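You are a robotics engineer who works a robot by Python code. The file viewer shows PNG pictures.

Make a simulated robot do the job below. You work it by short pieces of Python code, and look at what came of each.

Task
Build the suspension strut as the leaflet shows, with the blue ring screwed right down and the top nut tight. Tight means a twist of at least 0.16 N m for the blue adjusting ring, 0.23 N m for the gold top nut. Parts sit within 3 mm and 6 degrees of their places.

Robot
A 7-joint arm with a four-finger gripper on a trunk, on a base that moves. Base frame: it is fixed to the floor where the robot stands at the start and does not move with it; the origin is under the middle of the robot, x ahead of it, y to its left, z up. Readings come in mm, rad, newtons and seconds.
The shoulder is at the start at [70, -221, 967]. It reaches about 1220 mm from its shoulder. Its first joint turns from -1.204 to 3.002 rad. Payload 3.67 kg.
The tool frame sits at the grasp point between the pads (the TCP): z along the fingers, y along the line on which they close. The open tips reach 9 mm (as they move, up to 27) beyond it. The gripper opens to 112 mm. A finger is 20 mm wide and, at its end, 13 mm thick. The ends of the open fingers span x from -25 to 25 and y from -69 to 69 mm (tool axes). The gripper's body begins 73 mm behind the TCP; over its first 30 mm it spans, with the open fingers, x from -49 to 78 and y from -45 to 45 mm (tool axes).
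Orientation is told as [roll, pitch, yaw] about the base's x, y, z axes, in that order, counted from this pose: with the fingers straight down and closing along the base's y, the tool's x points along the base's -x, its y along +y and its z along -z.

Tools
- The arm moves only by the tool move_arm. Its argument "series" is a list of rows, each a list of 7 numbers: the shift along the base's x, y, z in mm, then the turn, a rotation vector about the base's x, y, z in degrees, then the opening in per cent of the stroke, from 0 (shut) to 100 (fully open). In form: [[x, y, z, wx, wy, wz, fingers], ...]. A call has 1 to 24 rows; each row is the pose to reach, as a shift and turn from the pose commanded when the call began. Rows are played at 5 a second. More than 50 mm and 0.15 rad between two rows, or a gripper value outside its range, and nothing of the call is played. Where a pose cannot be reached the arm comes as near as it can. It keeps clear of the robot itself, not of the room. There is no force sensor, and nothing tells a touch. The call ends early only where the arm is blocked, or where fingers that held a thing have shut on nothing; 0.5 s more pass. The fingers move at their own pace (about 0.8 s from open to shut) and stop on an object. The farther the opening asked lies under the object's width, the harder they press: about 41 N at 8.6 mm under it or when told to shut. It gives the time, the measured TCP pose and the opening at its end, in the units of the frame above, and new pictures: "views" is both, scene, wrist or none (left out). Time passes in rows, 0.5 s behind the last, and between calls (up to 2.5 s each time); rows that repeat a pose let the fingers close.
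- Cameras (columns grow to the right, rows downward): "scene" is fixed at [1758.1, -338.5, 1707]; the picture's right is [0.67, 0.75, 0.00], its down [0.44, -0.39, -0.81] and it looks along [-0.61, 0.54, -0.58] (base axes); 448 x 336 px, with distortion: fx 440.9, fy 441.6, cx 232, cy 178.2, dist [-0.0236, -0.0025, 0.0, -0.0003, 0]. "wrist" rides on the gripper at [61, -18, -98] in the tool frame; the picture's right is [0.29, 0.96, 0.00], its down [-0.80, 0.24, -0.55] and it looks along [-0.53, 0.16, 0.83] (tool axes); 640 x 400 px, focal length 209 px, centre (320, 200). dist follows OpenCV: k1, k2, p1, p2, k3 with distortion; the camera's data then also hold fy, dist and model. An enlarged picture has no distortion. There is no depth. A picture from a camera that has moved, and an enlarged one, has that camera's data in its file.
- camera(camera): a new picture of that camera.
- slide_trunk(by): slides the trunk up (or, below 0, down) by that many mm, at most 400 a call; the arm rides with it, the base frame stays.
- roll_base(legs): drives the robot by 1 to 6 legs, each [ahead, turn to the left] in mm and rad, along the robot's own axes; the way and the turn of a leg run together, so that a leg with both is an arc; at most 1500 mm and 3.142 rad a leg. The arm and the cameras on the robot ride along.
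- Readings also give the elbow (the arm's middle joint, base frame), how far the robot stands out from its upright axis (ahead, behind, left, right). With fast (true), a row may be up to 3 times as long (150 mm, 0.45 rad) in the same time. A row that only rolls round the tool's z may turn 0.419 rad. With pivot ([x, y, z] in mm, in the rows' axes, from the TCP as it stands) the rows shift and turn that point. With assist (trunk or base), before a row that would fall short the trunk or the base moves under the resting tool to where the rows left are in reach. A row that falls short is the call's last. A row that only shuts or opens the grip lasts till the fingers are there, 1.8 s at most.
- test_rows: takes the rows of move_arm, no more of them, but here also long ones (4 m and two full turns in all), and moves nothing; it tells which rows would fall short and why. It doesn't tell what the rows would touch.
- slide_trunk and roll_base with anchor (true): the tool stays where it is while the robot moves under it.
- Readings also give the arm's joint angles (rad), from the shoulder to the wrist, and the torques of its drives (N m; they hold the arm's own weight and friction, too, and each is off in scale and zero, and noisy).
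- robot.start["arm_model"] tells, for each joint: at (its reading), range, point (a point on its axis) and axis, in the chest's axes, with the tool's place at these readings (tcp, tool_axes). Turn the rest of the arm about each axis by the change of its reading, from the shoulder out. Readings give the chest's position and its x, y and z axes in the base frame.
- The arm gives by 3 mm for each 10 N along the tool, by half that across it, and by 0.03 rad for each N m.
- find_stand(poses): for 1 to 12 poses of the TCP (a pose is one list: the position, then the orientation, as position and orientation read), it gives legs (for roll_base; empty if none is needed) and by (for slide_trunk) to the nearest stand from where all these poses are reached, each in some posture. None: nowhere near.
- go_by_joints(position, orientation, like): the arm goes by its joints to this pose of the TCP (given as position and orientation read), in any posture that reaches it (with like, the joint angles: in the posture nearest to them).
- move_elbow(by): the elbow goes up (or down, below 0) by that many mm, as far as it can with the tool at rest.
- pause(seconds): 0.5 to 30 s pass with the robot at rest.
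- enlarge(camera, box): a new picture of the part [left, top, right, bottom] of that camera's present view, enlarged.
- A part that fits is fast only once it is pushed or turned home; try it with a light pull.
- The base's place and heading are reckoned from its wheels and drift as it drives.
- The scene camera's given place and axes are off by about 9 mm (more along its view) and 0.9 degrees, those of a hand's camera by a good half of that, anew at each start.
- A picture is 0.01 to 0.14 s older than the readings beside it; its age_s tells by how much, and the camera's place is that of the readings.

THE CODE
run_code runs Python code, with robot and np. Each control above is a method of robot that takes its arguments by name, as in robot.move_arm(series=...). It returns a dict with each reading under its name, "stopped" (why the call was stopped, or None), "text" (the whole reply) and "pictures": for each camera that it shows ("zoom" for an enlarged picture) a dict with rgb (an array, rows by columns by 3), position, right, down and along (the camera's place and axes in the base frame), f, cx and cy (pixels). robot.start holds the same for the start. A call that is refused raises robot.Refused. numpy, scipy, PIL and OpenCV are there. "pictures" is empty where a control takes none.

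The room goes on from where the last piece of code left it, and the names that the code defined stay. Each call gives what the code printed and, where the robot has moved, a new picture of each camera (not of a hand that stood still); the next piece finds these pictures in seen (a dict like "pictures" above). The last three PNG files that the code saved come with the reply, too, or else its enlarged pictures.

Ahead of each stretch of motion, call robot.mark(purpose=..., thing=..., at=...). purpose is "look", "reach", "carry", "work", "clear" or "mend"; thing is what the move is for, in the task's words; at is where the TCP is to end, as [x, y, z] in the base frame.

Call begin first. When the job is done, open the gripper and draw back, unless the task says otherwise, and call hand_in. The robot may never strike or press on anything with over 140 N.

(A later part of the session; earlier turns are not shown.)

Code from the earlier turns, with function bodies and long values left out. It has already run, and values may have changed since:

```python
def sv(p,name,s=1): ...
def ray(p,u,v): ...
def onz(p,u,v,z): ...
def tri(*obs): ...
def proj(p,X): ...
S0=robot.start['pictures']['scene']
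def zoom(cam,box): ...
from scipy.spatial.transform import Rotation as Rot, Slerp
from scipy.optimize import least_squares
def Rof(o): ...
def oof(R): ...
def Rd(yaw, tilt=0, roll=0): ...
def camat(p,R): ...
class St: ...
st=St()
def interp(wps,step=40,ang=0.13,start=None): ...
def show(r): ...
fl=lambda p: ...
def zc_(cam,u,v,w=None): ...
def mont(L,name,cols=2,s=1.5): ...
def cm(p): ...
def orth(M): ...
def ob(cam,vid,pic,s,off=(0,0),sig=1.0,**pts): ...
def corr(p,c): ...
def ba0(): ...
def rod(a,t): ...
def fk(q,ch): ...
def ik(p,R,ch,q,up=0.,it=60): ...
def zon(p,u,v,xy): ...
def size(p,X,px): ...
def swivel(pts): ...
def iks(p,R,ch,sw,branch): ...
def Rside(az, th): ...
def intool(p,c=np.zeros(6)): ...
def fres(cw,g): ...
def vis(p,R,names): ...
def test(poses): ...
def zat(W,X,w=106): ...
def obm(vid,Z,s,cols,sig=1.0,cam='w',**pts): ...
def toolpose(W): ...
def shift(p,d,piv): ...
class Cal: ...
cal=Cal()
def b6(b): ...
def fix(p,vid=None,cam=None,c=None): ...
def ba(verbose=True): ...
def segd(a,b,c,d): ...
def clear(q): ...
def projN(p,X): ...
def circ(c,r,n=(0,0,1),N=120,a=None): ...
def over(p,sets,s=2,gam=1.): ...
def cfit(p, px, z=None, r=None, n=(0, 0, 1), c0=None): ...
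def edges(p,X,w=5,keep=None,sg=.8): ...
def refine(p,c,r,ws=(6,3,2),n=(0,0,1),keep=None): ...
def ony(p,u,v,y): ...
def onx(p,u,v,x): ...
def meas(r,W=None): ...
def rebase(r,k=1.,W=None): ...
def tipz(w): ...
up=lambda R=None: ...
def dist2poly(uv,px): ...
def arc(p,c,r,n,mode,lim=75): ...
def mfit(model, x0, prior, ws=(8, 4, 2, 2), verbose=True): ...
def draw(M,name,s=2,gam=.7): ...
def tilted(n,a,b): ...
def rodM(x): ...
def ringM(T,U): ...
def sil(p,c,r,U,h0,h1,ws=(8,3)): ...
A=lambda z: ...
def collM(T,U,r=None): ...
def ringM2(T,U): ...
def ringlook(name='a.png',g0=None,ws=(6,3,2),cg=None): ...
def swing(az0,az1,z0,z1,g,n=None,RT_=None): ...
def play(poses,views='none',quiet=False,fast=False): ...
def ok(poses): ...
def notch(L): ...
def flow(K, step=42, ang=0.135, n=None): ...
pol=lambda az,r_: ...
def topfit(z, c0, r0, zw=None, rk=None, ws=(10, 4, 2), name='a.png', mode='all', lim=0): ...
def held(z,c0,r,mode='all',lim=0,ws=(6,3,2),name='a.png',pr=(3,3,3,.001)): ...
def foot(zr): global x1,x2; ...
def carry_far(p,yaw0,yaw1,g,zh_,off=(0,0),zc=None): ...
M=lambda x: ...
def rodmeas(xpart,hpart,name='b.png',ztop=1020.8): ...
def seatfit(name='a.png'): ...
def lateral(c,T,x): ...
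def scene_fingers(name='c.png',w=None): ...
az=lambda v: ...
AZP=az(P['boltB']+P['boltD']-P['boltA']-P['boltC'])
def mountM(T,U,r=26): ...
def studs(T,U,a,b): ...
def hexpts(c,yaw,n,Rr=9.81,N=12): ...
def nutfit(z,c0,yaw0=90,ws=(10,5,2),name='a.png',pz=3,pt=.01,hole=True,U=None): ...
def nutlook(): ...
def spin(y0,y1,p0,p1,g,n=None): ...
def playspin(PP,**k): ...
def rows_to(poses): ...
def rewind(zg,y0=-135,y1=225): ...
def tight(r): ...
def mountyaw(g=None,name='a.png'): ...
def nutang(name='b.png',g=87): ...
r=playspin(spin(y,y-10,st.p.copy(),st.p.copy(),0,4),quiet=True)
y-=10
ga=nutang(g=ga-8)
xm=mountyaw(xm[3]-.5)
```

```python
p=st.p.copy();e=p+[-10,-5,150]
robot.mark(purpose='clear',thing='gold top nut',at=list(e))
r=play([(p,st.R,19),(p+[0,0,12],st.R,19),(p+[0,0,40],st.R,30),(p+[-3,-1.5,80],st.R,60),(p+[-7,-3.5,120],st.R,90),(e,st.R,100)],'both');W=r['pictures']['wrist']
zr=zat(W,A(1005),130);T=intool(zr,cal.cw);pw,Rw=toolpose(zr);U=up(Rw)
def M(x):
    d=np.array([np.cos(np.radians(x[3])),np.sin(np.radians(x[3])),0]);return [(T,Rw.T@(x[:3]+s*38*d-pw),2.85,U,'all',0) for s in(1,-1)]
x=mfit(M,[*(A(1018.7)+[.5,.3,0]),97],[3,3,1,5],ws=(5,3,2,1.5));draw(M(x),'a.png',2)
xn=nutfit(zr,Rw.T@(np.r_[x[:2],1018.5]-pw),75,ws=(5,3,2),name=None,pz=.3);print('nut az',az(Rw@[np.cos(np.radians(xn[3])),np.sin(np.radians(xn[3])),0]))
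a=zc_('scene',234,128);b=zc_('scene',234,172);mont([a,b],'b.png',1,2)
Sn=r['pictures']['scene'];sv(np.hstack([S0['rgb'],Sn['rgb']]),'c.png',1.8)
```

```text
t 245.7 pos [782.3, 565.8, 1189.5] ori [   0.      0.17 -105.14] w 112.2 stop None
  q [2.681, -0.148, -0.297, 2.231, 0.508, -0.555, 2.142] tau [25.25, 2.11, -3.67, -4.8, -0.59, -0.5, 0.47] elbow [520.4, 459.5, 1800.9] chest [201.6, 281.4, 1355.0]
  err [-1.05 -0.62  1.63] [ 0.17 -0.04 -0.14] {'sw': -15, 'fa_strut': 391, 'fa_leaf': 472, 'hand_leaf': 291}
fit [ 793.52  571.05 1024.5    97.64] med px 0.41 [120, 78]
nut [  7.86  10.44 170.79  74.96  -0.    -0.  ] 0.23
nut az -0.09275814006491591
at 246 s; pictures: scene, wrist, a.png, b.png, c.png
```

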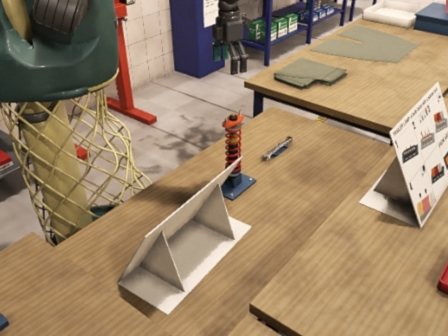

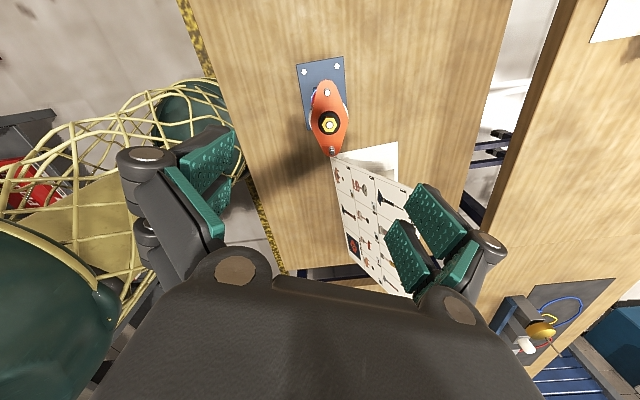

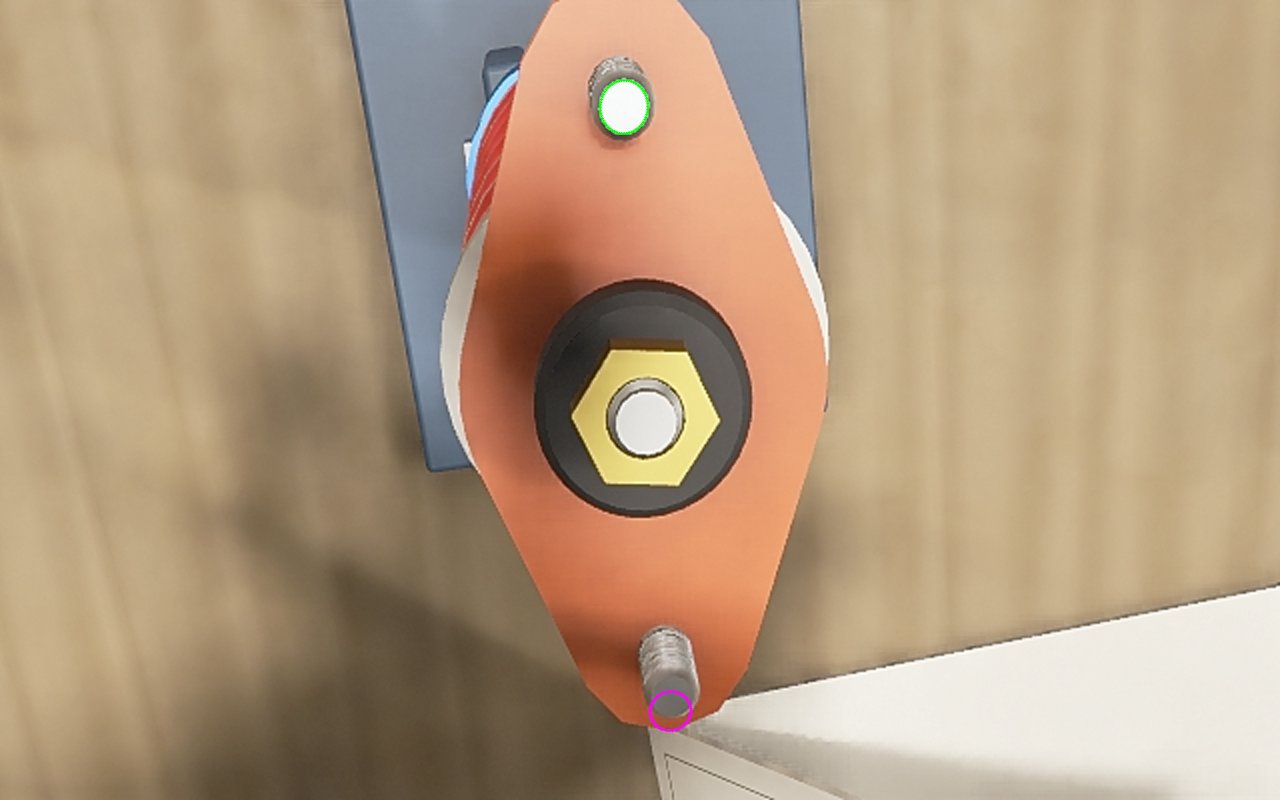

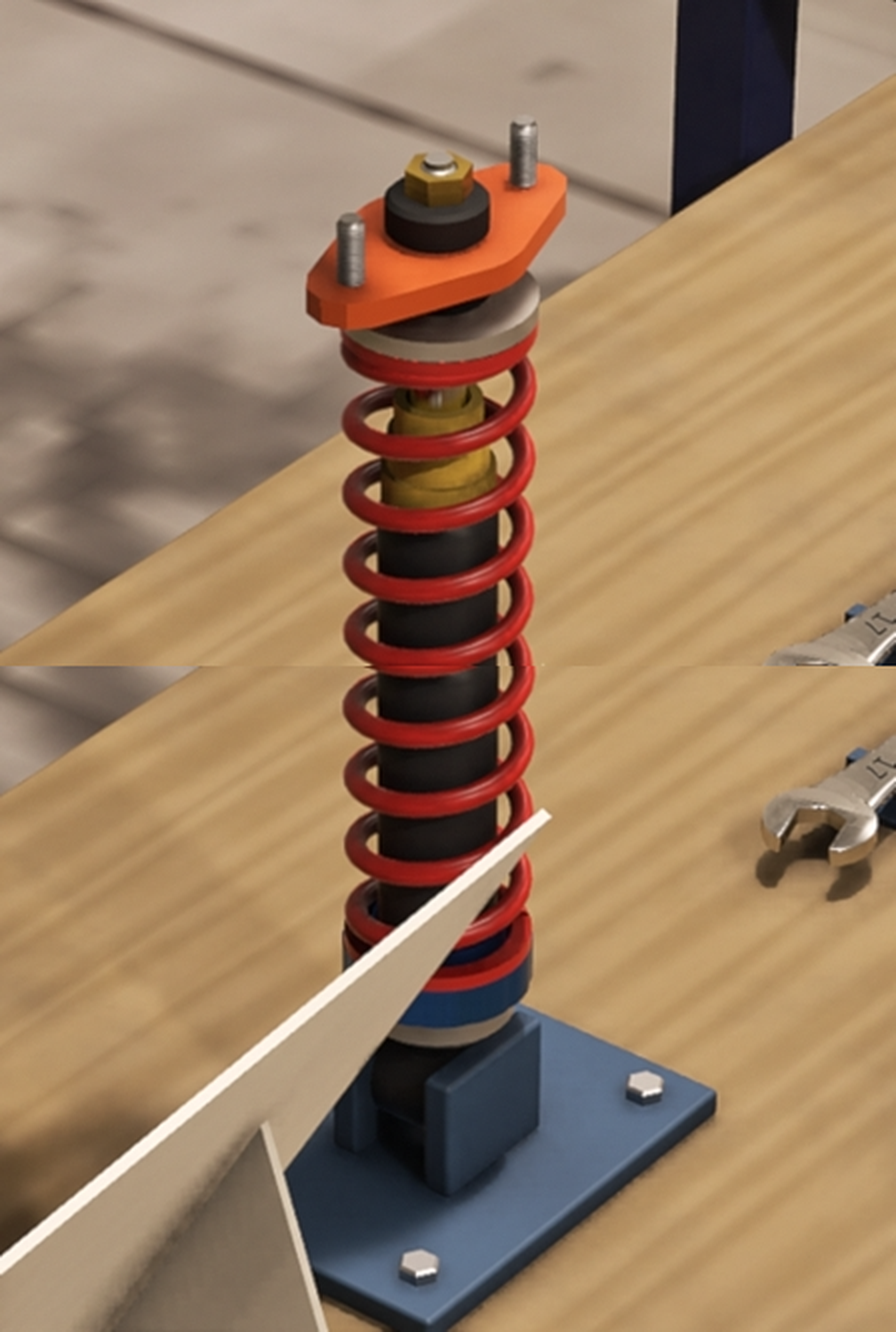

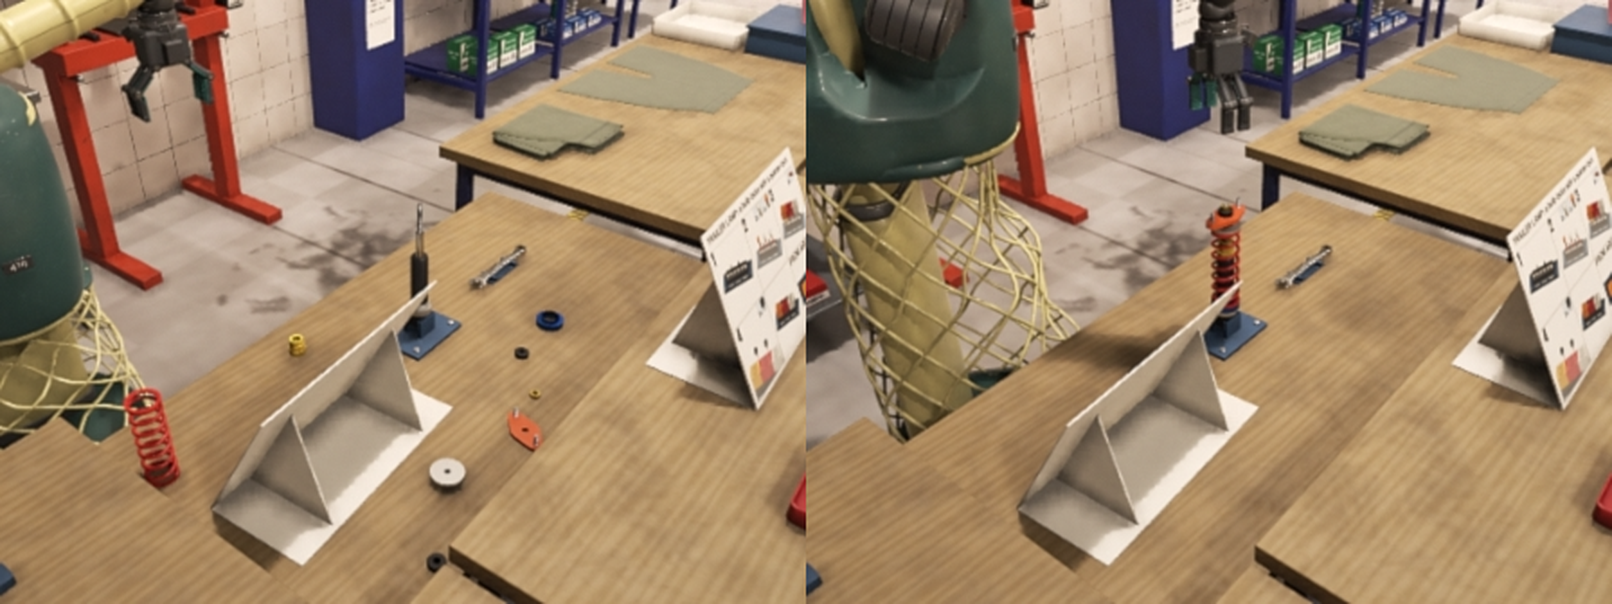

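```python
cs_,dv=studs(T,U,(624/2,107/2),(671/2,698/2));print('mount centre',pw+Rw@cs_,'heading',az(Rw@dv),'plate',AZP)
```

```text
mount centre [ 793.91  570.37 1017.52] heading 97.80327213680246 plate 100.09118710317551
at 246 s; pictures: none, as the robot has not moved
```

Request:
hand_in()

```text
Handed in.
```

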